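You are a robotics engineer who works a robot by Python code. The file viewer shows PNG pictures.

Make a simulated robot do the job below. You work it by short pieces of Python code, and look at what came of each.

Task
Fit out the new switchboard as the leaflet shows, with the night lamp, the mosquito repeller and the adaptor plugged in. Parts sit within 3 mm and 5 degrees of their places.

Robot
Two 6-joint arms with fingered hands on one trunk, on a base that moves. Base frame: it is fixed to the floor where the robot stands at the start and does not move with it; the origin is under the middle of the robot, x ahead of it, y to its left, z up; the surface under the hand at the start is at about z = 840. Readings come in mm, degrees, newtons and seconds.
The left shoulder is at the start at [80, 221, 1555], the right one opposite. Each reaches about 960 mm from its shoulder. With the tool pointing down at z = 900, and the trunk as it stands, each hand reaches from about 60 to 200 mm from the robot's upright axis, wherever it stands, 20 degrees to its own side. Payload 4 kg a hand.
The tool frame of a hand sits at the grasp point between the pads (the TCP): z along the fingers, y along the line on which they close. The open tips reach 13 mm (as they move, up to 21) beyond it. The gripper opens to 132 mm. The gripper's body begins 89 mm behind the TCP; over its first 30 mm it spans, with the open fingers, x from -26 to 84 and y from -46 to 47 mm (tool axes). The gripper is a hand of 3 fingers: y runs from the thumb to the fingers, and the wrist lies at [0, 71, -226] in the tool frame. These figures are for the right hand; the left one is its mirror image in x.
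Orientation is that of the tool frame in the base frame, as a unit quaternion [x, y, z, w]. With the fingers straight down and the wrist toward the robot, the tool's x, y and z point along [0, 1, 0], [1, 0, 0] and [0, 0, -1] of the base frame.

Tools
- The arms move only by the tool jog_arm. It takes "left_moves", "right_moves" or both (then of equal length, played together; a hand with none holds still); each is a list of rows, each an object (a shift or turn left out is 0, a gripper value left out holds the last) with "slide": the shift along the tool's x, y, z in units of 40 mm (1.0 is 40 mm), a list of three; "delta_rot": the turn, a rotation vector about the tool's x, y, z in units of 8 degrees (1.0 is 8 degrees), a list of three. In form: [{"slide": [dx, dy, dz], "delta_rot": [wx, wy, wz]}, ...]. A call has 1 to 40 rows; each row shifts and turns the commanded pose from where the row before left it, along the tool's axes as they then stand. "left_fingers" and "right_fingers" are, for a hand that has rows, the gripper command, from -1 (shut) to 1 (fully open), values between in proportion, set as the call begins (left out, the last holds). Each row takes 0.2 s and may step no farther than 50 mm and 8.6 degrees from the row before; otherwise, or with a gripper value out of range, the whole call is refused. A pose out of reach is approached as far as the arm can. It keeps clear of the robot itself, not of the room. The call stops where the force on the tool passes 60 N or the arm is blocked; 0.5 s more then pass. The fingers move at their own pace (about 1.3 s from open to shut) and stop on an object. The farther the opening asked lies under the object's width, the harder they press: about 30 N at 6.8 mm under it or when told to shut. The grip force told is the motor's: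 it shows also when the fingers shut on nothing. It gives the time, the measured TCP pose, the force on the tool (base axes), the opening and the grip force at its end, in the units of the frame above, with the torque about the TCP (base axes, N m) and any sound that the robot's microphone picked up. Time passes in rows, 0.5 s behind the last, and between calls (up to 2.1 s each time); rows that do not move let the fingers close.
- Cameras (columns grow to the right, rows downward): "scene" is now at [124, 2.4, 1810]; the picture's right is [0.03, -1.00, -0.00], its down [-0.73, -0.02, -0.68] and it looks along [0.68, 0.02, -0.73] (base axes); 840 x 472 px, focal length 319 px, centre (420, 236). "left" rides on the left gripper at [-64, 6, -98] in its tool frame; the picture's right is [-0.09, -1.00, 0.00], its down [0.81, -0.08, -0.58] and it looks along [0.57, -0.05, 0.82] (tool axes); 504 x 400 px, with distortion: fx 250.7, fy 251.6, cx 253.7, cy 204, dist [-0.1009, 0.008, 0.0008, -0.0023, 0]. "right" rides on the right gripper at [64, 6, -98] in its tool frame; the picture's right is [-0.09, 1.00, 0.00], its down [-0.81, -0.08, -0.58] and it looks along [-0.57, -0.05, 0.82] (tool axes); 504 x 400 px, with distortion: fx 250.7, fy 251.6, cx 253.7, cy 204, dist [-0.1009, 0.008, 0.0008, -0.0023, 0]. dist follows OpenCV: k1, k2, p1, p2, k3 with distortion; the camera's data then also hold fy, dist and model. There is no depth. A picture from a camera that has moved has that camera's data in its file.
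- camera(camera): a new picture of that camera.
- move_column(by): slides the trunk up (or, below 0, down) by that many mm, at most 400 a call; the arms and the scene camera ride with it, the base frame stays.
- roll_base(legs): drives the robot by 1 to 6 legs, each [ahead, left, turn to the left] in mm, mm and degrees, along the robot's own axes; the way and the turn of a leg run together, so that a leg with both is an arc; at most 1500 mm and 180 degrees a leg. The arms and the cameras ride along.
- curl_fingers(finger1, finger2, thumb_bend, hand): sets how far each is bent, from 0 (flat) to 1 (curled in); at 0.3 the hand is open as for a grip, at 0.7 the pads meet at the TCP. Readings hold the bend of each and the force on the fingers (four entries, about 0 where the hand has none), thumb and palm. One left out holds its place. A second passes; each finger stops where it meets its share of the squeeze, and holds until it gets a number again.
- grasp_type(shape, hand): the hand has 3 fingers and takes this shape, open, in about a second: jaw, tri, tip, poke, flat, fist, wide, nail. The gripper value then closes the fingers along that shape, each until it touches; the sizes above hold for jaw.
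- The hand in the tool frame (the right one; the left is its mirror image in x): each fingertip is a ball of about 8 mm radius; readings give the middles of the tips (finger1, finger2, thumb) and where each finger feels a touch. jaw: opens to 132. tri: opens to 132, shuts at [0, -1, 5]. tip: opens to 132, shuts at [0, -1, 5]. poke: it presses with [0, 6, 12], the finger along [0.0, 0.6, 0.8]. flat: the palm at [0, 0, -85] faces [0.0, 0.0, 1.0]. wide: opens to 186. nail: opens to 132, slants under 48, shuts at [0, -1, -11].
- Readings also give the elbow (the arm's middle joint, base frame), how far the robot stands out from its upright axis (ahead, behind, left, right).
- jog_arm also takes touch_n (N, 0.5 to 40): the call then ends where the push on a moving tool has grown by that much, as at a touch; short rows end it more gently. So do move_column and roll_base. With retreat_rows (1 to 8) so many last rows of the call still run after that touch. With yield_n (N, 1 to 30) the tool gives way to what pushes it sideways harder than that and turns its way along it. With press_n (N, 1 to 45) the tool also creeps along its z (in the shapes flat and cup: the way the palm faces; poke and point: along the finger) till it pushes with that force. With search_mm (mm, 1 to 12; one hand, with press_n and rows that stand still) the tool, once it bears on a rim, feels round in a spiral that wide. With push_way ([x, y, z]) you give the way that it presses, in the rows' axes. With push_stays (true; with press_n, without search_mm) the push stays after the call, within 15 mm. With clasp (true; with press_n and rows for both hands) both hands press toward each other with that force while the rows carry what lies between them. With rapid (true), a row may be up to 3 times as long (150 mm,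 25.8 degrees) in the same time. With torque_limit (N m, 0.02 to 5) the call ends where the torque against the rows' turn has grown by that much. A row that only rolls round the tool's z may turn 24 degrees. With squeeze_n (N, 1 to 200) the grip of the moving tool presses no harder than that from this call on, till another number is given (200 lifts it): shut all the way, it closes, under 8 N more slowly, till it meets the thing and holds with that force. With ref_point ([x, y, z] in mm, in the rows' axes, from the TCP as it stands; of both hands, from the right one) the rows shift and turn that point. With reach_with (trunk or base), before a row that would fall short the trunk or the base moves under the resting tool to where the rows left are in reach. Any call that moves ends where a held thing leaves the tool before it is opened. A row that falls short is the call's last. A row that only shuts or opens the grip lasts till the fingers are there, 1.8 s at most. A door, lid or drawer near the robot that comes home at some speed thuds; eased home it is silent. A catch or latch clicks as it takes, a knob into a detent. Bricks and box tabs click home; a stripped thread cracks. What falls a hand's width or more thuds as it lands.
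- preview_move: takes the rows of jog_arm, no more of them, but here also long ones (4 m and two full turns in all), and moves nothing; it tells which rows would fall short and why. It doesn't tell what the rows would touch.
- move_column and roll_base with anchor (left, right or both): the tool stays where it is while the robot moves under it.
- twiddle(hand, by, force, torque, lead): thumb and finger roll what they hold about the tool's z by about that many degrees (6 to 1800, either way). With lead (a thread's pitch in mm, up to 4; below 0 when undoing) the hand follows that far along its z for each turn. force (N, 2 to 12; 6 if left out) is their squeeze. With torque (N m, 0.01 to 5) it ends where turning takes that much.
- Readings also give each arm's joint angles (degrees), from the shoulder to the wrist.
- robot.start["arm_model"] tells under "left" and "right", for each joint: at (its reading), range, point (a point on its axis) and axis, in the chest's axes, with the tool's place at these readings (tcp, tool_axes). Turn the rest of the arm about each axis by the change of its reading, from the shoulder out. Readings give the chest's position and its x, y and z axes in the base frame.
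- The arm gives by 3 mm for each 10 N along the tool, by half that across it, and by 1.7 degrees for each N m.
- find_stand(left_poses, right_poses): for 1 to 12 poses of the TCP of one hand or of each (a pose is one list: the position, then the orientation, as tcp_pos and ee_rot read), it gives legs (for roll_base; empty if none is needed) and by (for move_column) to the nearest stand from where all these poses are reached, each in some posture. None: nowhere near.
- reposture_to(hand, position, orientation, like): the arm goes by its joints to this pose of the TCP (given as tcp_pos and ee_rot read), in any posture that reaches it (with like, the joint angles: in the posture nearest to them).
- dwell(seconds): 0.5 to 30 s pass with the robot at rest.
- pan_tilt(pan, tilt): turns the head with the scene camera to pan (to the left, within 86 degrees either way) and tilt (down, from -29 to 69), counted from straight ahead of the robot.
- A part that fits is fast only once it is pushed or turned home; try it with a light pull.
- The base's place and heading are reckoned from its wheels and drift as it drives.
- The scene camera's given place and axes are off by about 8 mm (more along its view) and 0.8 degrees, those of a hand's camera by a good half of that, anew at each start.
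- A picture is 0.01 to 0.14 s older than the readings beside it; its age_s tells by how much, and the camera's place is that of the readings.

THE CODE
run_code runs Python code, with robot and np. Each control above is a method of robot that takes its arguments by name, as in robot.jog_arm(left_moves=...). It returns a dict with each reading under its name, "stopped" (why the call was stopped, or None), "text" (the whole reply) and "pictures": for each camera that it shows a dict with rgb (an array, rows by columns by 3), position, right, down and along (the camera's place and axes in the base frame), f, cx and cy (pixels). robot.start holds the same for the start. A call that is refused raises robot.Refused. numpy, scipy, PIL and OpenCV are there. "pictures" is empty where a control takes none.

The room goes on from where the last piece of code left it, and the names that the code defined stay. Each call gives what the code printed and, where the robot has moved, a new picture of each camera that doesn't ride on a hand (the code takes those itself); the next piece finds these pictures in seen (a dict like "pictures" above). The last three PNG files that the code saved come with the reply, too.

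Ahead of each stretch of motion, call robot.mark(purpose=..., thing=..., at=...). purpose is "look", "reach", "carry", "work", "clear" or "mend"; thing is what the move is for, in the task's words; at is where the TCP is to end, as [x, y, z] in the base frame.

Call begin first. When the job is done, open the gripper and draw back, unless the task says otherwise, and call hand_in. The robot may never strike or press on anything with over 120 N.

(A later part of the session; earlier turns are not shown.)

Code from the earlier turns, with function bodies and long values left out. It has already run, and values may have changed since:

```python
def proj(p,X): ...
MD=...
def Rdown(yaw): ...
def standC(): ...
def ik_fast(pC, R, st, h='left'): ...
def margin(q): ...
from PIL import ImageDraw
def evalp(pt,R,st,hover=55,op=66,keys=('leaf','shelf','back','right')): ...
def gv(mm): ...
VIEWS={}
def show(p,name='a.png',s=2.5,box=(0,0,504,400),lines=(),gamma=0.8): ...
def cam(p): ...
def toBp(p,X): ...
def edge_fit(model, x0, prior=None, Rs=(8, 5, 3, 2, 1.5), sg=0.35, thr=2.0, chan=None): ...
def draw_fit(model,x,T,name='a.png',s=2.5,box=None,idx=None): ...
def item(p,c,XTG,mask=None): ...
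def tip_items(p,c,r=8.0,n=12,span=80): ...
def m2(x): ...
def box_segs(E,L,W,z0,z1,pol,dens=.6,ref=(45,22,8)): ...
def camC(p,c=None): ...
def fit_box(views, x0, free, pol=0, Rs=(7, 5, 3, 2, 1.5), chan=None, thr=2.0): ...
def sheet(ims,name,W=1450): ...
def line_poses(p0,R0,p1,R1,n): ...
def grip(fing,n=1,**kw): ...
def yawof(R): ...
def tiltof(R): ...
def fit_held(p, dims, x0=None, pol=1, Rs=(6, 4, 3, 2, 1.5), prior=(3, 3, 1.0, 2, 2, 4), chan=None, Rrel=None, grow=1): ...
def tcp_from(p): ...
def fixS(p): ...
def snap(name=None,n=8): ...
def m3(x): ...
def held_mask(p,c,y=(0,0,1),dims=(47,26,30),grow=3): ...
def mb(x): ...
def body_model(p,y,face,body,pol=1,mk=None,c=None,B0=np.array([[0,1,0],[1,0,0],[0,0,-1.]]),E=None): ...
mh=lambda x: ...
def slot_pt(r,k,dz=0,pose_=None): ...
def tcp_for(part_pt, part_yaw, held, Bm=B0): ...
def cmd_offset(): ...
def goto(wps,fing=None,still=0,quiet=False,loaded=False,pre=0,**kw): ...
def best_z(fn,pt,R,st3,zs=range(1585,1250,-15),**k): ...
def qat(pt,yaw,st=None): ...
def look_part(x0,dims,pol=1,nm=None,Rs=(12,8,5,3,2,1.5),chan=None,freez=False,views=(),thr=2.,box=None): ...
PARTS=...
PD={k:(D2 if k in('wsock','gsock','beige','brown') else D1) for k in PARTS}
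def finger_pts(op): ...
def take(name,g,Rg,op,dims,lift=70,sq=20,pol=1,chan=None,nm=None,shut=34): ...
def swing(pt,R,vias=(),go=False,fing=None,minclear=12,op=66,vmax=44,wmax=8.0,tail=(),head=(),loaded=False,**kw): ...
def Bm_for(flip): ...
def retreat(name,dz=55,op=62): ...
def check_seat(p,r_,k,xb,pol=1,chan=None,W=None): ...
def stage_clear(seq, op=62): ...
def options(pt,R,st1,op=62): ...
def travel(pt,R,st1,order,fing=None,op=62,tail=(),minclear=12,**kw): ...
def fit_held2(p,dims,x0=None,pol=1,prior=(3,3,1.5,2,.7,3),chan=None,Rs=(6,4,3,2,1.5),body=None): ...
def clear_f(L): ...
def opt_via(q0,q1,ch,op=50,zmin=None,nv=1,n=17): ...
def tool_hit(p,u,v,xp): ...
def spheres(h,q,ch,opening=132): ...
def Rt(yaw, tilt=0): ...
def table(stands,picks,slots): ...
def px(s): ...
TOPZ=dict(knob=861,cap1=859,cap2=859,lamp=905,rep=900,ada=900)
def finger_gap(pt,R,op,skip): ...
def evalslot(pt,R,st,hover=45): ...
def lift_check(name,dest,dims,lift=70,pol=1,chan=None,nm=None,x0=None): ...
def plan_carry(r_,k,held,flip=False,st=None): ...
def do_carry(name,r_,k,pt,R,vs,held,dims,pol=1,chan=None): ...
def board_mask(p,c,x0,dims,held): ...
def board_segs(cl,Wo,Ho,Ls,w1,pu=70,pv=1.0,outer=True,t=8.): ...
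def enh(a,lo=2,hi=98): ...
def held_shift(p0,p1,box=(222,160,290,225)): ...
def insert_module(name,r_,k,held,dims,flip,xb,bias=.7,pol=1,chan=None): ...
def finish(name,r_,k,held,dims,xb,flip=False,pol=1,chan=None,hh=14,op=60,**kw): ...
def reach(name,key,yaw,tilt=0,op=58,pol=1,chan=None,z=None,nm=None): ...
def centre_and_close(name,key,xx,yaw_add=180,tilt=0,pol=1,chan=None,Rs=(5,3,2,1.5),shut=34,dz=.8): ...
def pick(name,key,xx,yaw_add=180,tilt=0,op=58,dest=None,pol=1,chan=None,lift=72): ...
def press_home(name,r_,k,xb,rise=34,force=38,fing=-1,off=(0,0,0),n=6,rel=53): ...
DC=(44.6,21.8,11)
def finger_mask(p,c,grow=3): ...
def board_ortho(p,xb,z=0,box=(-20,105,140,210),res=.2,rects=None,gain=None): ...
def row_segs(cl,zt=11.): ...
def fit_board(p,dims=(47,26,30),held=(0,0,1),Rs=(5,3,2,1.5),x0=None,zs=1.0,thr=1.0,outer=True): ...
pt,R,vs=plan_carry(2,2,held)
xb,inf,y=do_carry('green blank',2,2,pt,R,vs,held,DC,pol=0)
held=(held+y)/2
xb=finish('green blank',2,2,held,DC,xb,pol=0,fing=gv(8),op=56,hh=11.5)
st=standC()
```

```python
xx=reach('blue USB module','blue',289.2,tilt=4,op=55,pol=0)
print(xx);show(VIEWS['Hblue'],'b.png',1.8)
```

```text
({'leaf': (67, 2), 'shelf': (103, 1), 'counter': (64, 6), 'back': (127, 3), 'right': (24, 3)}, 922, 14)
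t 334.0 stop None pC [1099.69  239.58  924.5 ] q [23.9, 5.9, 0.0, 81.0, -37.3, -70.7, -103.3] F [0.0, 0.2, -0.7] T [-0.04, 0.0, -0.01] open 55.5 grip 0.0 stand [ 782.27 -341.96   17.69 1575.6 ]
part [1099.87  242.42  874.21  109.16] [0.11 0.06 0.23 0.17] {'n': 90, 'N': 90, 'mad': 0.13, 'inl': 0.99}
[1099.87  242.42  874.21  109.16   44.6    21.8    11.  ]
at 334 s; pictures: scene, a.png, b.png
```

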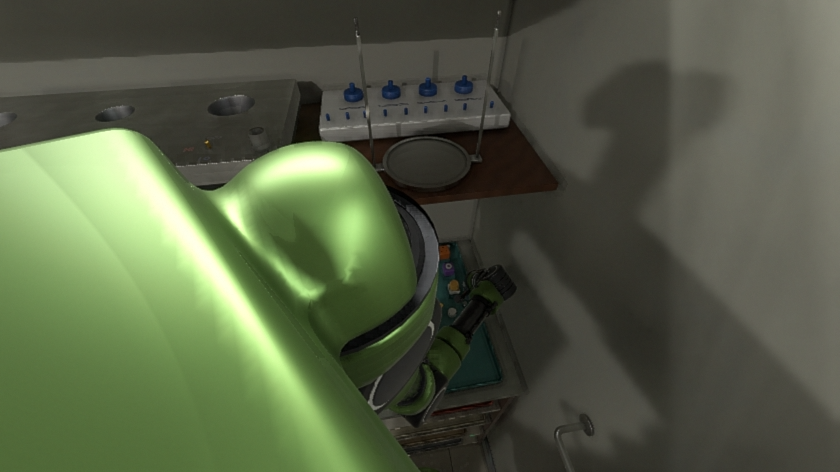

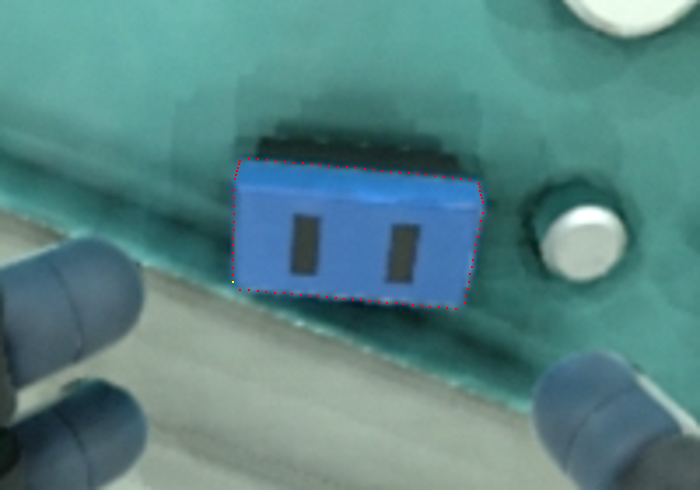

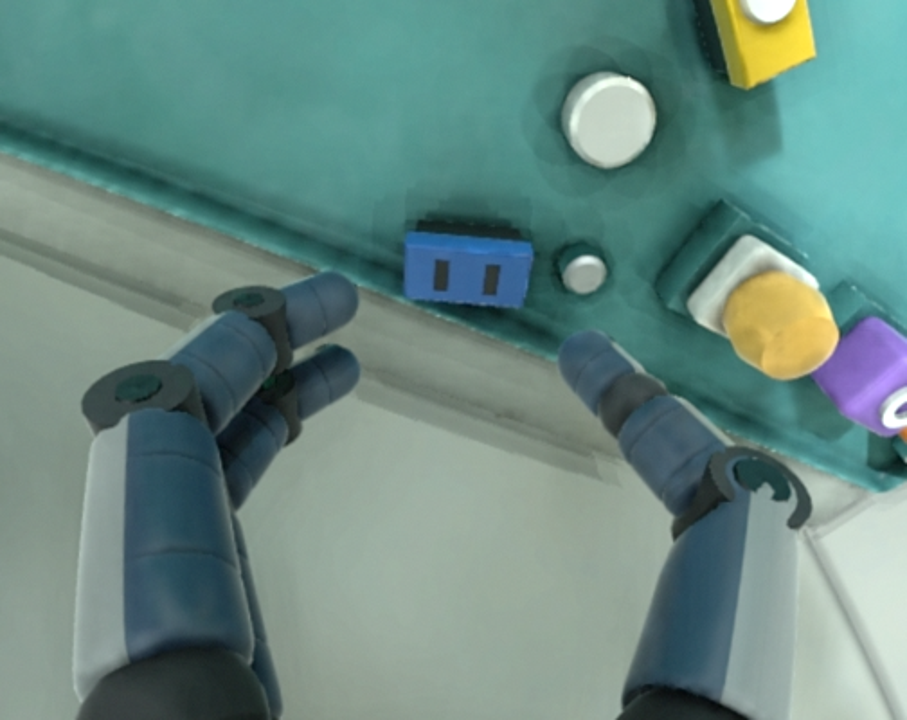

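```python
def sees(pt):
    out=[]
    for k,p in VIEWS.items():
        try:
            x=proj(p,np.array([pt]))[0];d=np.array(pt)-camC(p);
            if 5<x[0]<499 and 5<x[1]<395 and p['rgb'].shape[1]==504: out.append((k,x.round(0).tolist(),int(np.linalg.norm(d))))
        except Exception as e: pass
    return out
for nm,pt in dict(cap1=(1085,287,858),cap2=(1085,551,858),knob=(1033.5,263,860)).items(): print(nm,sees(pt))
```

```text
cap1 [('L4', [338.0, 373.0], 392), ('B1', [251.0, 327.0], 718), ('B2', [259.0, 353.0], 700), ('B3', [259.0, 363.0], 698), ('B4', [259.0, 363.0], 698), ('B5', [255.0, 365.0], 699), ('B6', [256.0, 365.0], 699), ('B7', [257.0, 328.0], 710), ('pre', [339.0, 360.0], 566), ('in', [340.0, 370.0], 563), ('out', [264.0, 311.0], 714), ('hov', [334.0, 352.0], 574), ('hov00', [249.0, 364.0], 701), ('out00', [247.0, 342.0], 719), ('out14', [305.0, 308.0], 654), ('out13', [302.0, 319.0], 653), ('out12', [299.0, 329.0], 648), ('out11', [293.0, 335.0], 646), ('out10', [289.0, 343.0], 648), ('out24', [347.0, 312.0], 594), ('out22', [336.0, 325.0], 590)]
cap2 [('L4', [335.0, 395.0], 594), ('B1', [328.0, 376.0], 743), ('B7', [335.0, 377.0], 731), ('out', [343.0, 368.0], 724), ('hov', [382.0, 392.0], 610), ('out00', [320.0, 384.0], 764), ('out14', [368.0, 363.0], 665), ('out13', [365.0, 369.0], 676), ('out12', [361.0, 375.0], 681), ('out11', [354.0, 378.0], 688), ('out10', [350.0, 382.0], 698), ('out24', [396.0, 364.0], 606), ('out22', [385.0, 369.0], 625)]
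knob [('L4', [355.0, 381.0], 352), ('B1', [269.0, 309.0], 671), ('B2', [281.0, 337.0], 652), ('B3', [281.0, 348.0], 650), ('B4', [281.0, 348.0], 650), ('B5', [278.0, 349.0], 652), ('B6', [278.0, 350.0], 652), ('B7', [277.0, 310.0], 663), ('pre', [366.0, 345.0], 519), ('in', [370.0, 357.0], 516), ('out', [285.0, 291.0], 669), ('hov', [361.0, 337.0], 527), ('hov00', [267.0, 352.0], 651), ('out00', [263.0, 328.0], 670), ('out14', [329.0, 288.0], 610), ('out13', [324.0, 301.0], 607), ('out12', [321.0, 312.0], 602), ('out11', [314.0, 320.0], 599), ('out10', [309.0, 328.0], 600), ('out24', [374.0, 292.0], 552), ('out22', [360.0, 308.0], 544)]
at 334 s; pictures: none, as the robot has not moved
```

```python
def projC(p,X): return proj(cam(p),toBp(p,np.atleast_2d(np.array(X,float))))
def sees(pt,dmax=420):
    out=[]
    for k,p in VIEWS.items():
        try:
            if p['rgb'].shape[1]!=504: continue
            c=cam(p);XB=toBp(p,np.array([pt],float));x=proj(c,XB)[0];d=XB[0]-c['position']
            if 5<x[0]<499 and 5<x[1]<395 and np.linalg.norm(d)<min(dmax,1.9*(d@c['along'])) and not finger_mask(p,c,1)[int(x[1]),int(x[0])]: out.append((k,x,int(np.linalg.norm(d))))
        except Exception as e: pass
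    return sorted(out,key=lambda t:t[2])
def crops(pt,name,n=10,mm=26,px=280,dmax=420,keys=None,circ=None):
    ims=[]
    for k,x,d in sees(pt,dmax)[:n] if keys is None else [t for t in sees(pt,dmax) if t[0] in keys]:
        h=max(8,int(mm*251/d*1.1));bx=(int(x[0])-h,int(x[1])-h,int(x[0])+h,int(x[1])+h);bx=(max(bx[0],0),max(bx[1],0),min(bx[2],504),min(bx[3],400))
        L=[]
        for (c_,r_) in (circ or []):
            a=np.linspace(0,2*np.pi,40);L.append((projC(VIEWS[k],np.c_[c_[0]+r_*np.cos(a),c_[1]+r_*np.sin(a),np.full(40,c_[2])]),(255,0,0)))
        im=show(VIEWS[k],None,px/(2*h),bx,lines=L);ImageDraw.Draw(im).text((3,3),'%s %d %s'%(k,d,bx[:2]),fill=(255,255,0));ims.append(im)
    sheet(ims,name)
crops((1085,287,858),'a.png');crops((1085,551,858),'b.png');crops((1033.5,263,860),'c.png')
```

```text
at 334 s; pictures: a.png, b.png, c.png
```

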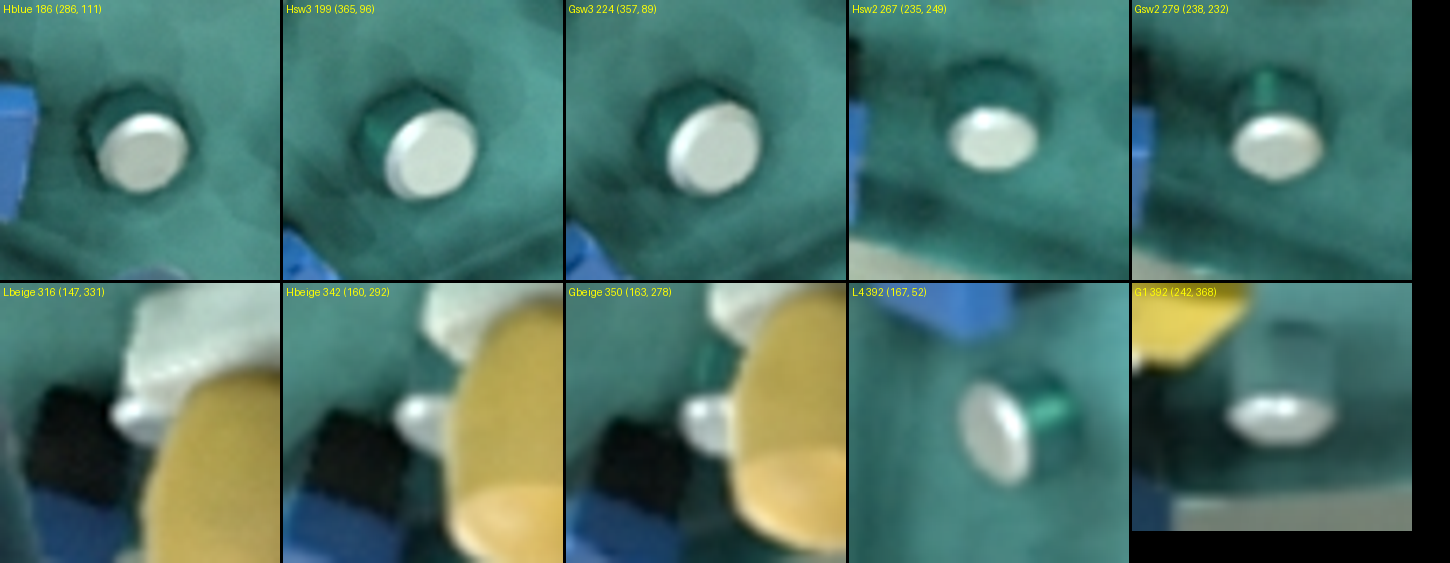

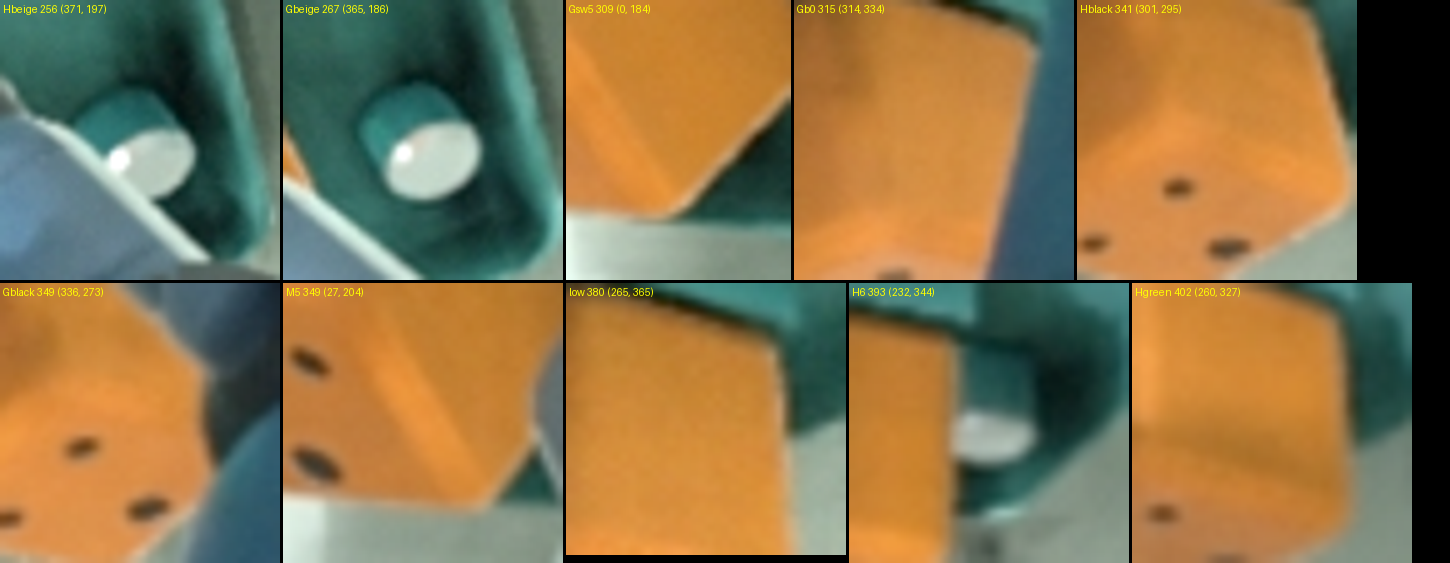

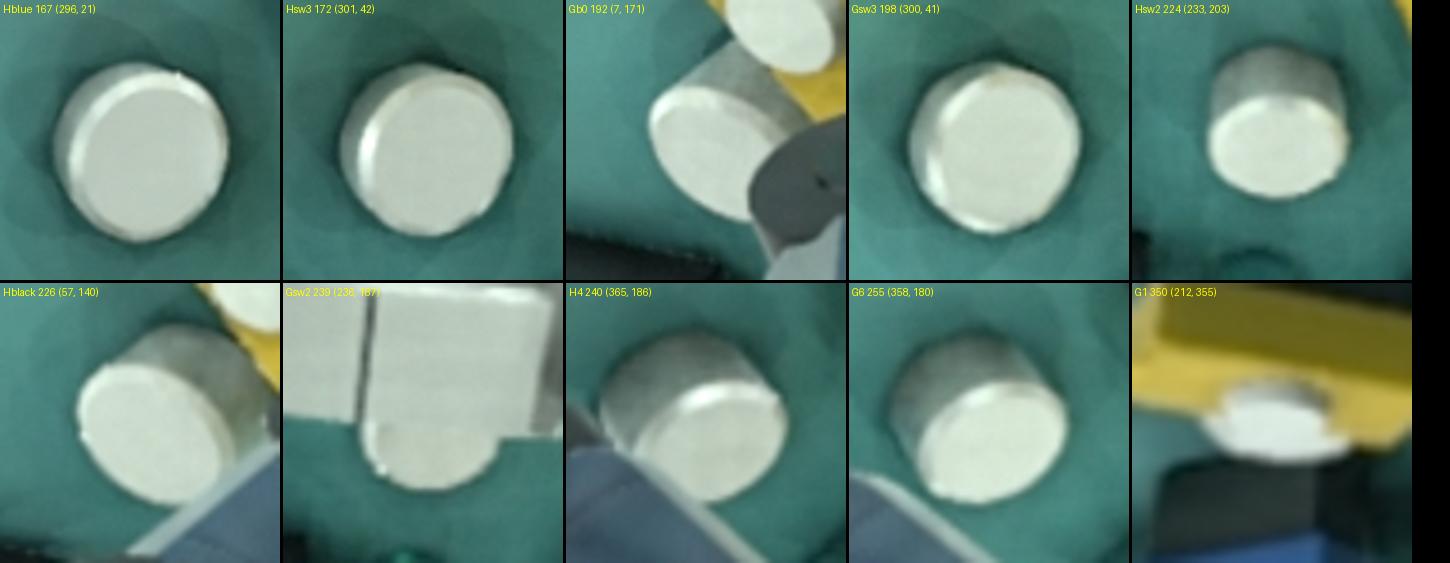

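```python
def circ_pts(r,z,a0,a1,n,pol):
    a=np.radians(np.linspace(a0,a1,n));return np.c_[r*np.cos(a),r*np.sin(a),np.full(n,z)],np.c_[-np.sin(a),np.cos(a),0*a],np.full(n,pol)
def cyl_XTG(camrel,r,h,bev=0.,parts='tfsb',pol=1,n=24):
    # local frame: top centre at 0; camrel camera position; t = near half of the top rim, f = far half, s = sides, b = near half of foot
    az=np.degrees(np.arctan2(camrel[1],camrel[0]));out=[]
    if 'f' in parts: out.append(circ_pts(r-bev*.4,-bev*.25,az+95,az+265,n,pol))
    if 't' in parts: out.append(circ_pts(r,-bev,az-85,az+85,n,pol))
    if 'b' in parts: out.append(circ_pts(r,-h,az-80,az+80,n,pol if 't' not in parts else 0))
    if 's' in parts:
        d=np.hypot(*camrel[:2]);da=np.degrees(np.arccos(min(r/d,.99)))
        for sg in(1,-1):
            a=np.radians(az+sg*da);zz=np.linspace(-h+1,-bev-1,6)
            out.append((np.c_[np.full(6,r*np.cos(a)),np.full(6,r*np.sin(a)),zz],np.tile([0,0,sg*1.],(6,1)),np.full(6,pol if 't' not in parts else 0)))
    return tuple(np.concatenate([o[i] for o in out]) for i in range(3))
def fit_cyl(views,x0,free,parts='tf',bev=1.,pol=1,Rs=(5,3,2,1.5),thr=2.,chan=None):
    # x: u,v,ztop,r,h
    x0=np.array(x0,float);cs=[cam(p) for p in views];mk=[finger_mask(p,c,1) for p,c in zip(views,cs)];cc=[camC(p,c) for p,c in zip(views,cs)]
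    def model(y):
        x=x0.copy();x[free]=y;o=[]
        for p,c,m,c0 in zip(views,cs,mk,cc):
            X,T,G=cyl_XTG(c0-x[:3],x[3],x[4],bev,parts,pol);o.append(item(p,c,(X+x[:3],T,G),m))
        return o
    y,sd,inf,T=edge_fit(model,x0[free],None,Rs,thr=thr,chan=chan);x=x0.copy();x[free]=y
    return x,sd,inf,(model,y,T)
V=[VIEWS[k] for k in ('Hblue','Hsw3','Gsw3','Hsw2','Gsw2')]
xc1,sd,inf,dbg=fit_cyl(V,(1085,287,858,8,12),[0,1,2,3],'tf');print('cap1',xc1,sd,inf);i1=draw_fit(*dbg,None,s=5)
V=[VIEWS[k] for k in ('Hblue','Hsw3','Gsw3','Hsw2','H4','G6')]
xk,sd,inf,dbg=fit_cyl(V,(1033.5,263,860,14,14),[0,1,2,3,4],'fsb',bev=1.5);print('knob',xk,sd,inf);i2=draw_fit(*dbg,None,s=4)
V=[VIEWS[k] for k in ('Hbeige','Gbeige')]
xc2,sd,inf,dbg=fit_cyl(V,(1086,553,xc1[2],xc1[3],12),[0,1],'tf');print('cap2',xc2,sd,inf);i3=draw_fit(*dbg,None,s=5)
sheet(i1+i2+i3,'a.png')
```

```text
cap1 [1087.67  288.38  856.98    8.4    12.  ] [0.13 0.09 0.21 0.03] {'n': 237, 'N': 240, 'mad': 0.4, 'inl': 0.66}
knob [1035.63  264.06  862.66   13.92   15.44] [0.04 0.05 0.16 0.04 0.2 ] {'n': 271, 'N': 360, 'mad': 0.39, 'inl': 0.77}
cap2 [1091.64  550.81  856.98    8.4    12.  ] [0.1  0.08] {'n': 70, 'N': 96, 'mad': 0.2, 'inl': 0.99}
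at 334 s; pictures: a.png
```

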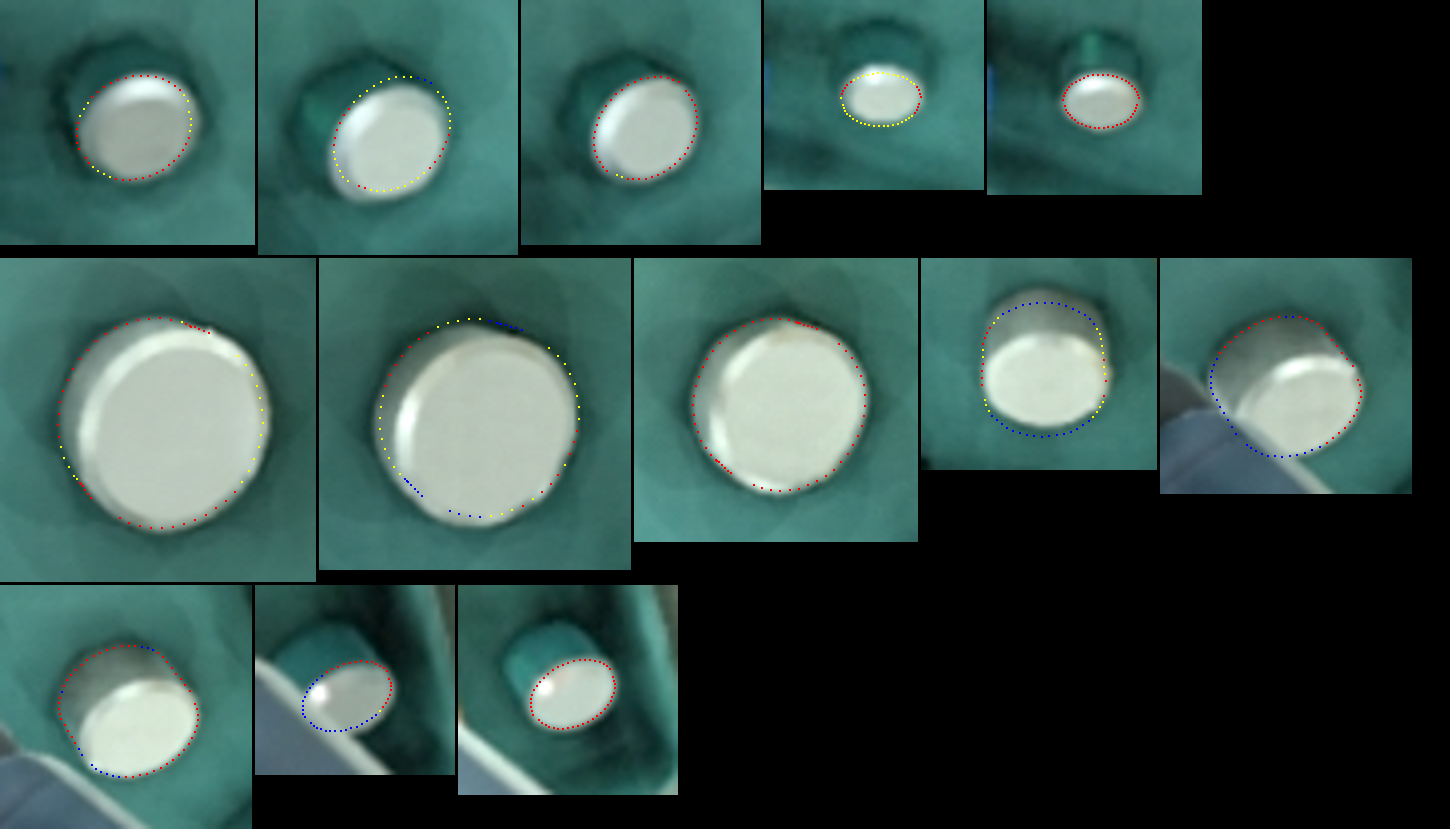

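```python
PARTS['cap1']=(1087.7,288.4,0);PARTS['cap2']=(1091.6,550.8,0);PARTS['knob']=(1035.6,264,0)
PD['cap1']=PD['cap2']=(17,17,0);PD['knob']=(28,28,0);TOPZ['cap1']=TOPZ['cap2']=858.5;TOPZ['knob']=864
held=pick('blue USB module','blue',xx,tilt=4,op=55,dest=slot_pt(2,1,12),pol=0)
print(held)
pt,R,vs=plan_carry(2,1,held)
```

```text
gap [(5.0, 'cap1'), (26.1, 'lamp')]
low [1098.94  242.75  874.32  109.64] {'n': 90, 'N': 90, 'mad': 0.32, 'inl': 0.94} err tool [-0.71  0.88  0.57] -0.5
open 41.6 [9.1, 9.0, 0.0, 0.0, 18.5, 0.1] [[-12.7, 28.8, 5.2], [12.0, 29.5, 5.4], [-0.6, -27.5, 2.9]]
held [ 3.35  0.97  1.43  2.12 -3.99 -1.43] [0.12 0.08 0.17 0.3  0.19 0.23] {'n': 117, 'N': 157, 'mad': 0.11, 'inl': 0.91} open 41.7
[ 3.35  0.97  1.43  2.12 -3.99 -1.43]
({'leaf': (54, 2), 'shelf': (126, 3), 'counter': (84, 6), 'back': (151, 4), 'right': (20, 3)}, 942, 12)
16 [[1097, 239, 948], [1022, 304, 944], [935, 353, 942], [839, 385, 942], [737, 400, 943], [634, 398, 946]] every row is in reach
at 337 s; pictures: scene, a.png
```

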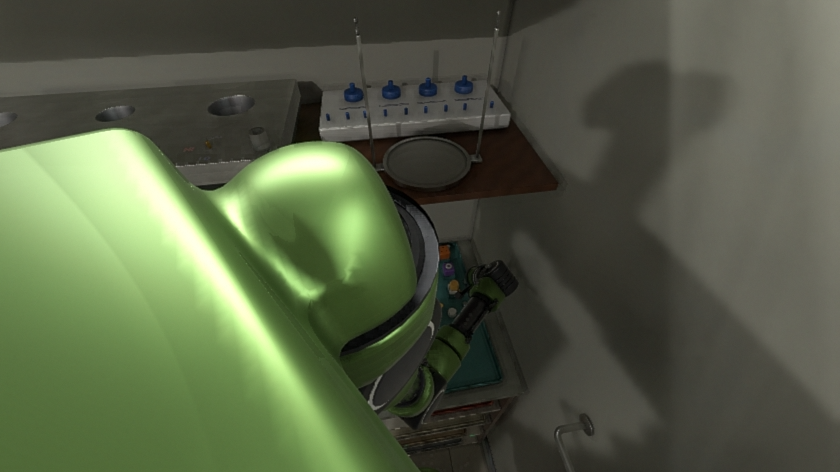

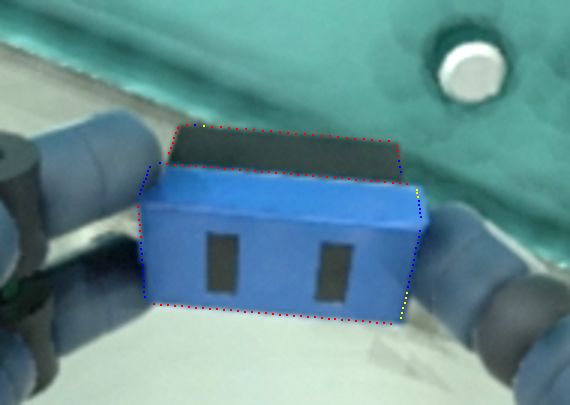

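```python
xb,inf,y=do_carry('blue USB module',2,1,pt,R,vs,held,DC,pol=0)
```

```text
({'leaf': (54, 2), 'shelf': (126, 3), 'counter': (84, 6), 'back': (151, 4), 'right': (20, 3)}, 942, 12)
t 341.2 stop None pC [534.2  376.72 932.8 ] q [95.7, 21.4, 0.0, 61.7, -35.8, -66.9, -103.4] F [0.3, -0.3, -0.1] T [-0.01, 0.01, 0.01] open 41.1 grip 20.0 stand [ 782.2  -341.89   17.69 1575.6 ]
board [465.89 414.14 885.37  -0.11] [0.14 0.1  0.11 0.03] {'n': 165, 'N': 266, 'mad': 0.17, 'inl': 0.95}
held [ 3.53 -0.25  1.21  2.25 -4.1  -1.88] {'n': 86, 'N': 120, 'mad': 0.14, 'inl': 0.97}
at 341 s; pictures: scene, b.png
```

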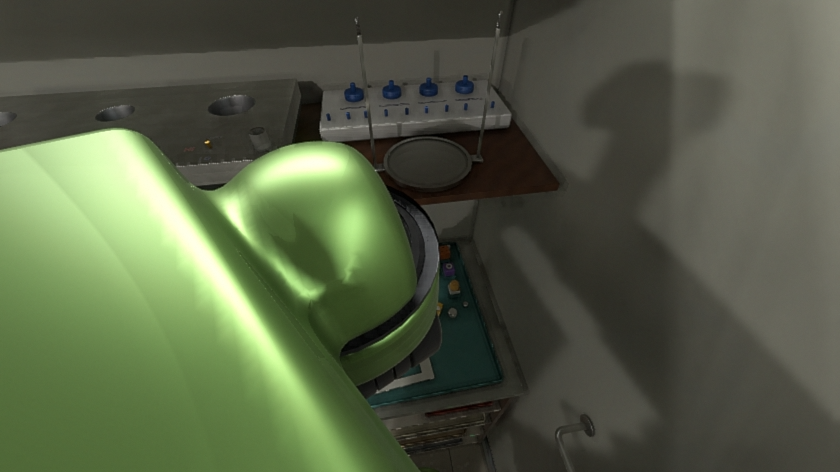

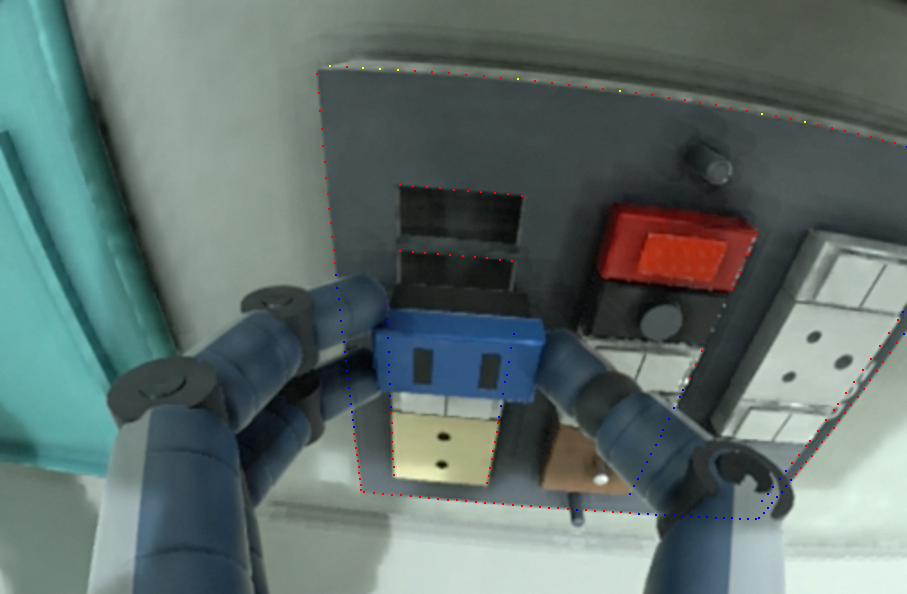

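```python
held=(held+y)/2
xb=finish('blue USB module',2,1,held,DC,xb,pol=0,fing=gv(8),op=56,hh=11.5)
```

```text
board [466.83 414.56 882.86  -0.06] {'n': 136, 'N': 266, 'mad': 0.17, 'inl': 0.88}
held change [-0.02 -0.72 -0.46 -0.01  0.1  -0.45] {'n': 88, 'N': 120, 'mad': 0.16, 'inl': 1.0}
err [-0.79 -0.47  0.13] yawerr 0.03
no touch [-0.1, -0.1, 1.9] part-seat [-0.54  1.36  4.54] {'n': 138, 'N': 266, 'mad': 0.19, 'inl': 0.91}
t 348.8 stop None pC [538.42 377.9  908.3 ] q [93.6, 26.9, 0.0, 47.6, -41.3, -64.6, -96.1] F [0.2, -9.2, 35.7] T [-0.32, -0.21, 0.03] open 28.6 grip 4.8 stand [ 782.34 -342.03   17.69 1576.  ]
  >> heard: snap
  tips [[-12.2, 22.3, 4.1], [11.8, 17.4, 3.8], [-0.2, -17.3, 1.9]] [16.3, 7.9, 0.1, 0.0, 10.8, 0.0] tcp above frame 24.3
cmd offset [  0.42   0.42 -17.03]
t 349.9 stop None pC [536.49 377.34 961.1 ] q [93.6, 22.5, 0.0, 64.5, -38.7, -74.2, -104.6] F [-0.8, 0.8, -0.2] T [0.04, 0.01, 0.03] open 55.8 grip 0.0 stand [ 782.26 -342.1    17.69 1574.9 ]
at 350 s; pictures: scene, a.png, c.png
```

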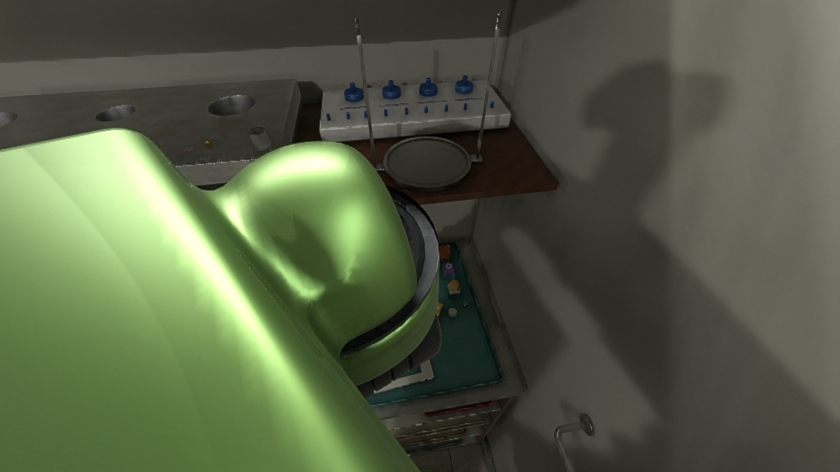

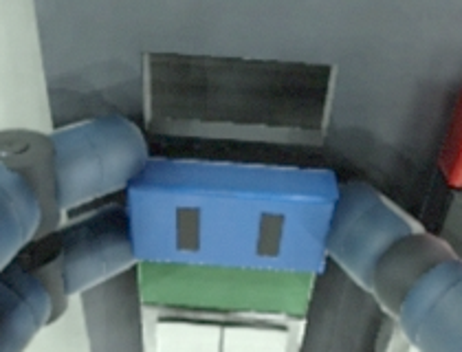

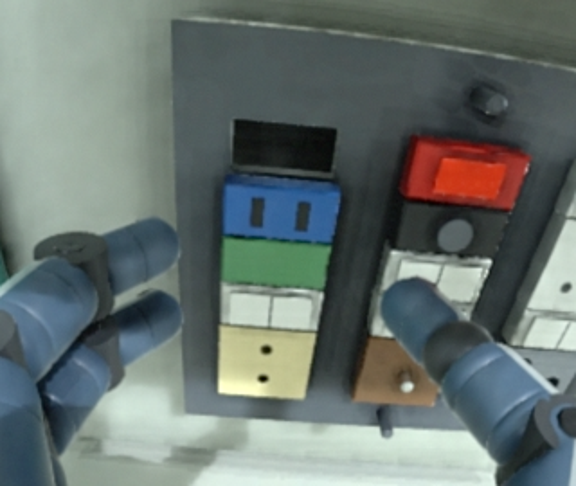

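```python
st=standC()
print(evalp((984.2,277.9,874),Rt(236,0),st,op=58),finger_gap(np.array([984.2,277.9,874]),Rt(236,0),58,'yellow'))
xx=reach('yellow bell push','yellow',236,tilt=0,op=58,pol=0)
print(xx);show(VIEWS['Hyellow'],'b.png',1.8)
```

```text
None [(18.5, 'lamp'), (27.5, 'knob')]
({'leaf': (60, 2), 'shelf': (132, 1), 'counter': (55, 6), 'back': (114, 6), 'right': (158, 6)}, 922, 4)
t 357.0 stop None pC [985.15 278.67 928.7 ] q [48.0, -3.2, 0.0, 92.1, 8.3, -49.3, 167.6] F [-1.5, -0.1, -0.2] T [-0.02, -0.03, -0.03] open 57.3 grip 0.1 stand [ 782.27 -341.96   17.69 1575.4 ]
part [986.28 277.77 875.3   53.87] [0.11 0.07 0.27 0.19] {'n': 90, 'N': 90, 'mad': 0.2, 'inl': 0.99}
[986.28 277.77 875.3   53.87  44.6   21.8   11.  ]
at 357 s; pictures: scene, a.png, b.png
```

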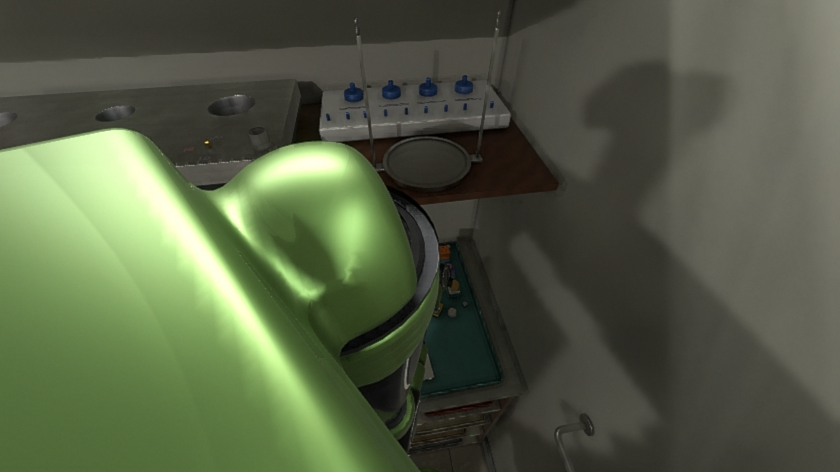

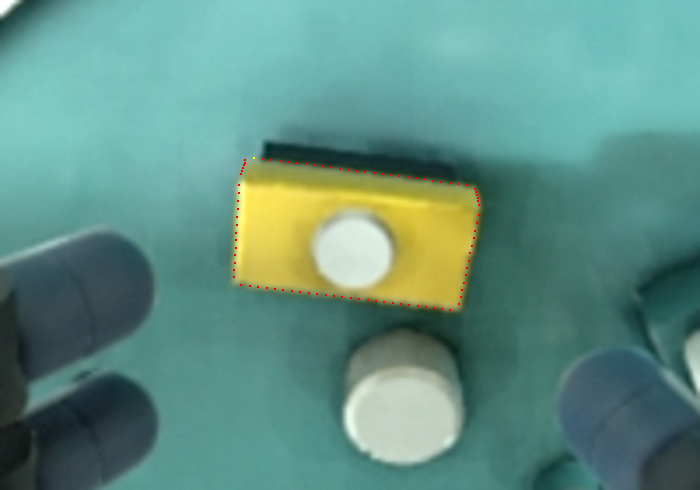

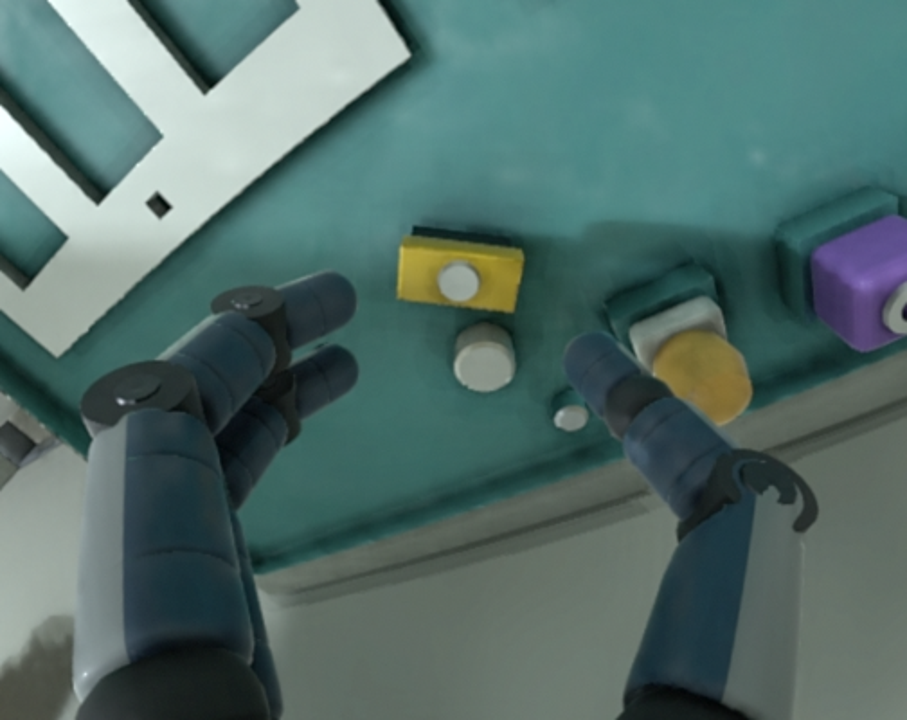

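```python
print(MD['left']['rg'])
for yaw in (233.9,53.9):
  for z in (874.5,900,946):
    q=ik_fast(np.array([986.3,277.8,z]),Rt(yaw,0),standC());print(yaw,z,None if q is None else (q.round(1),margin(q)))
for yaw in (0,180):
  for z in (1575,1584,1550):
    print(yaw,z,evalp(slot_pt(2,0,12),Rdown(yaw),(*st[:3],z),op=56))
```

```text
[[-107.  107.]
 [ -66.  124.]
 [   0.    0.]
 [   2.  147.]
 [-164.  164.]
 [-115.  115.]
 [-172.  172.]]
233.9 874.5 (array([ 46.9,  -0.6,   0. ,  80.1,  10.7, -40.4, 163.6]), 8.40792245452144)
233.9 900 (array([ 47. ,  -1.6,   0. ,  85.6,   9.8, -44.8, 164.7]), 7.250987539066614)
233.9 946 (array([ 47. ,  -2.7,   0. ,  94.4,   8.7, -52.5, 166.4]), 5.607837764343969)
53.9 874.5 (array([  44. ,   25.2,    0. ,   44.9,   -5.2, -109.7,   -7.8]), 5.260429936634878)
53.9 900 (array([  44. ,   22.7,    0. ,   53.6,   -5.5, -115.8,   -8.4]), -0.8182097966756032)
53.9 946 (array([  44. ,   20.1,    0. ,   65.4,   -6.1, -125. ,   -9.5]), -10.037024764019534)
0 1575 ((24, 'leaf'), [94, 22, 0, 53, -41, -65, -97])
0 1584 ((27, 'leaf'), [94, 23, 0, 50, -42, -64, -95])
0 1550 ((17, 'leaf'), [94, 21, 0, 60, -40, -69, -100])
180 1575 None
180 1584 None
180 1550 None
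at 357 s; pictures: none, as the robot has not moved
```

```python
held=pick('yellow bell push','yellow',xx,tilt=0,op=58,dest=slot_pt(2,0,12),pol=0)
print(held)
pt,R,vs=plan_carry(2,0,held)
for flip in (0,180):
    print(flip,ik_fast(slot_pt(2,0,30),Rdown(flip),standC()))
```

```text
gap [(15.6, 'lamp'), (26.2, 'knob')]
low [986.77 277.23 873.67  54.05] {'n': 90, 'N': 90, 'mad': 0.16, 'inl': 0.87} err tool [-0.41 -1.32  0.3 ] 0.0
open 41.3 [9.2, 8.9, 0.0, 0.1, 18.1, 0.1] [[-12.3, 27.5, 4.3], [11.8, 28.2, 5.0], [-0.3, -28.3, 3.1]]
held [ 1.92 -0.54  0.88 -0.44  0.11 -0.18] [0.11 0.07 0.16 0.27 0.18 0.19] {'n': 126, 'N': 157, 'mad': 0.14, 'inl': 0.93} open 40.3
[ 1.92 -0.54  0.88 -0.44  0.11 -0.18]
({'leaf': (53, 2), 'shelf': (147, 0), 'counter': (76, 6), 'back': (138, 6), 'right': (151, 6)}, 942, 6)
33 [[983, 277, 947], [852, 301, 951], [770, 346, 966], [734, 387, 962], [704, 407, 955], [642, 392, 947]] every row is in reach
0 [ 93.6   21.13   0.    58.03 -40.14 -68.09 -99.46]
180 [106.98  40.     0.    25.64  31.97 -90.99  48.52]
at 361 s; pictures: scene, a.png
```

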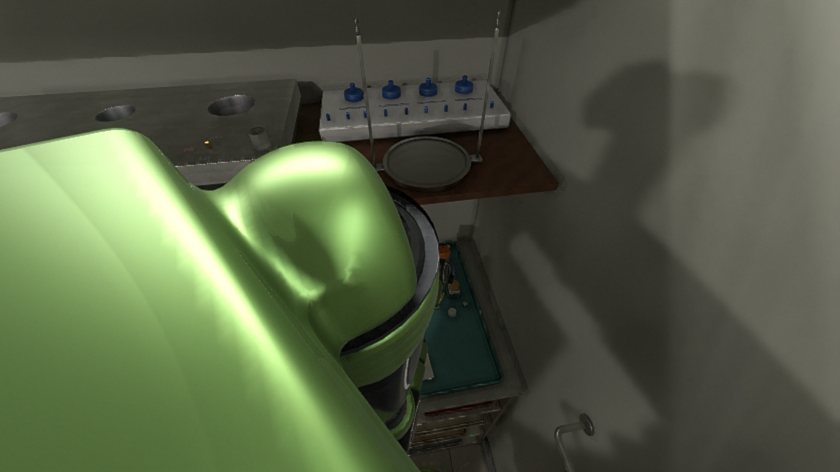

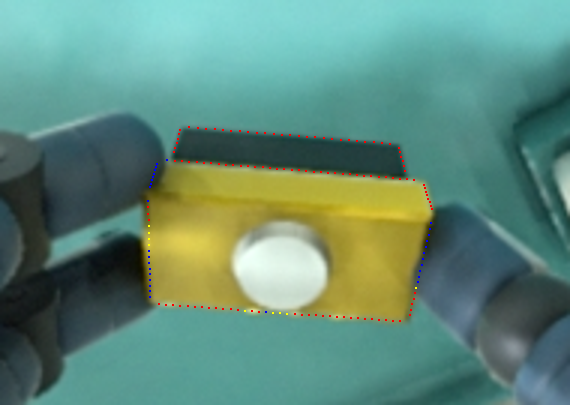

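```python
xb,inf,y=do_carry('yellow bell push',2,0,pt,R,vs,held,DC,pol=0)
```

```text
({'leaf': (53, 2), 'shelf': (147, 0), 'counter': (76, 6), 'back': (138, 6), 'right': (151, 6)}, 942, 6)
t 368.0 stop None pC [536.47 356.75 929.9 ] q [94.2, 19.9, 0.0, 63.0, -40.0, -70.7, -102.0] F [-1.2, 0.4, -0.1] T [0.01, -0.01, -0.01] open 40.1 grip 17.8 stand [ 782.2  -341.89   17.69 1574.  ]
board [466.59 414.26 883.97   0.03] [0.16 0.1  0.14 0.03] {'n': 155, 'N': 264, 'mad': 0.15, 'inl': 0.96}
held [ 1.94 -1.02  0.79 -0.44  0.04 -1.06] {'n': 87, 'N': 120, 'mad': 0.13, 'inl': 0.94}
at 368 s; pictures: scene, b.png
```

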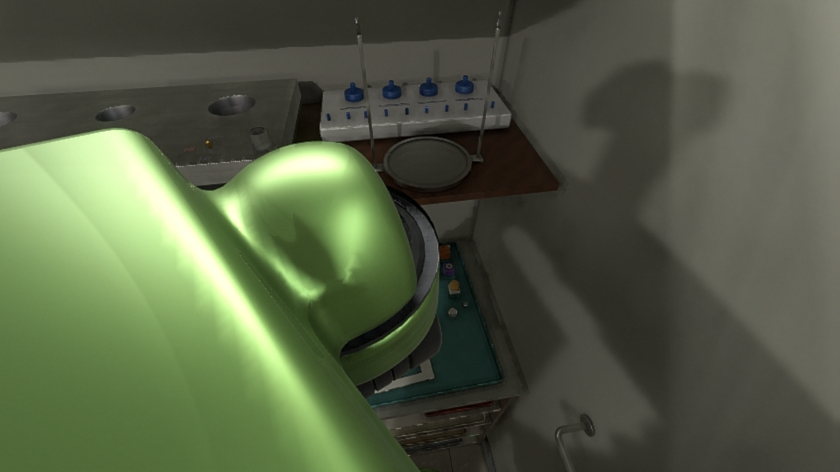

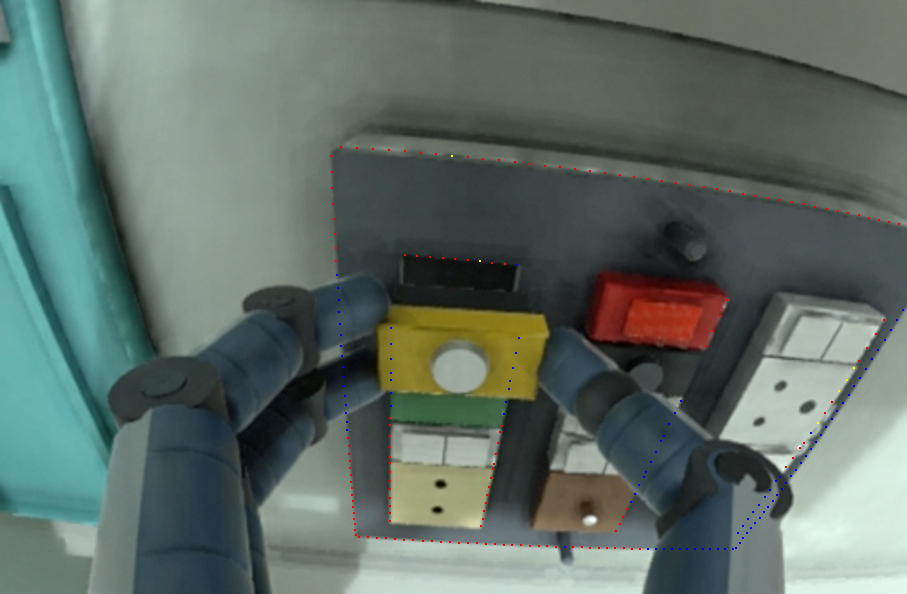

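```python
held=(held+y)/2
xb=finish('yellow bell push',2,0,held,DC,xb,pol=0,fing=gv(19),op=56,hh=13.5,off=(1.2,0,0))
```

```text
board [466.24 413.44 884.85   0.01] {'n': 157, 'N': 264, 'mad': 0.11, 'inl': 0.96}
held change [ 0.15  0.08 -0.25  0.17 -0.03 -0.6 ] {'n': 89, 'N': 120, 'mad': 0.15, 'inl': 0.96}
err [ 0.52 -0.43  1.44] yawerr 0.08
no touch [0.9, 0.6, 4.2] part-seat [-0.16  0.45  4.67] {'n': 126, 'N': 264, 'mad': 0.14, 'inl': 0.98}
t 375.7 stop None pC [536.5  359.22 907.8 ] q [94.6, 22.8, 0.0, 54.2, -40.5, -65.5, -98.7] F [3.2, -10.0, 31.9] T [-0.32, -0.26, -0.11] open 23.2 grip 18.4 stand [ 782.27 -341.96   17.69 1576.8 ]
  >> heard: snap
  tips [[-12.2, 14.8, 2.4], [12.4, 15.0, 3.9], [-0.5, -14.0, 1.1]] [13.7, 14.5, 0.0, 0.0, 4.6, 0.0] tcp above frame 24.7
cmd offset [ -0.91  -0.12 -15.67]
t 376.9 stop None pC [535.45 359.62 963.5 ] q [94.6, 19.4, 0.0, 69.4, -38.0, -74.9, -106.8] F [-0.1, 0.4, 0.6] T [0.0, -0.01, 0.04] open 55.5 grip 0.1 stand [ 782.27 -341.96   17.69 1574.8 ]
at 377 s; pictures: scene, a.png, c.png
```

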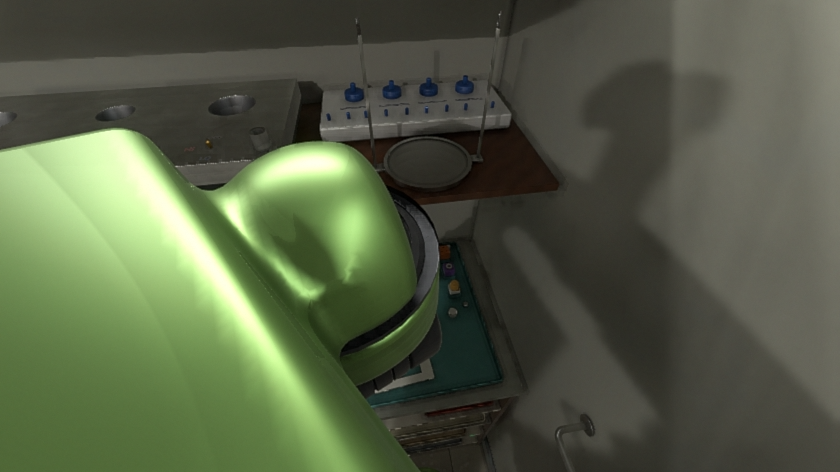

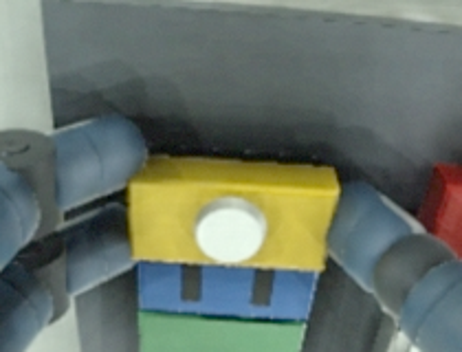

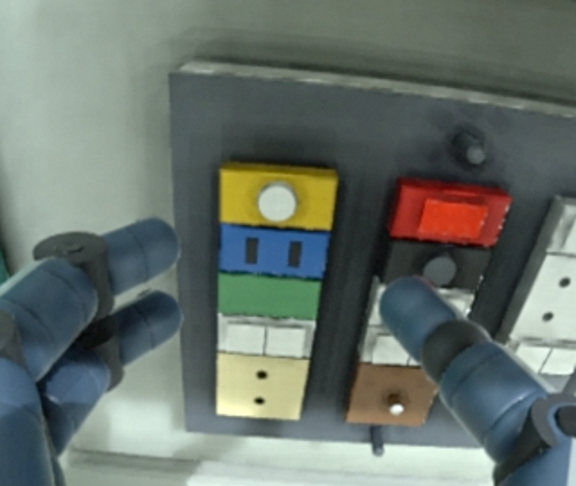

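```python
for t in sees((821.8,176.4,851),600): print(t)
print([k for k in VIEWS])
crops((821.8,176.4,851),'a.png',n=4,mm=170,px=700,dmax=600)
```

```text
('Gyellow', array([15.45, 21.92]), 261)
('L4', array([390.7 , 159.27]), 281)
('H3', array([157.13, 315.31]), 380)
('G5', array([161.66, 301.3 ]), 387)
['L4', 'H1', 'G1', 'G2', 'G3', 'B1', 'B2', 'B3', 'B4', 'B5', 'B6', 'B7', 'H2', 'G4', 'B8', 'pre', 'in', 'pr', 'out', 'H3', 'G5', 'hov', 'H4', 'G6', 'hov00', 'out00', 'H5', 'H5b', 'H6', 'G7', 'out14', 'Hsw2', 'Gsw2', 'out13', 'Hsw3', 'Gsw3', 'out12', 'Hblack', 'Gb0', 'low', 'Gblack', 'out11', 'Hred', 'Gred', 'out10', 'M5', 'Gsw5', 'out23', 'Hbeige', 'Gbeige', 'Lbeige', 'out24', 'Hgreen', 'Ggreen', 'out22', 'Hblue', 'Gblue', 'out21', 'Hyellow', 'Gyellow', 'out20']
at 377 s; pictures: a.png
```

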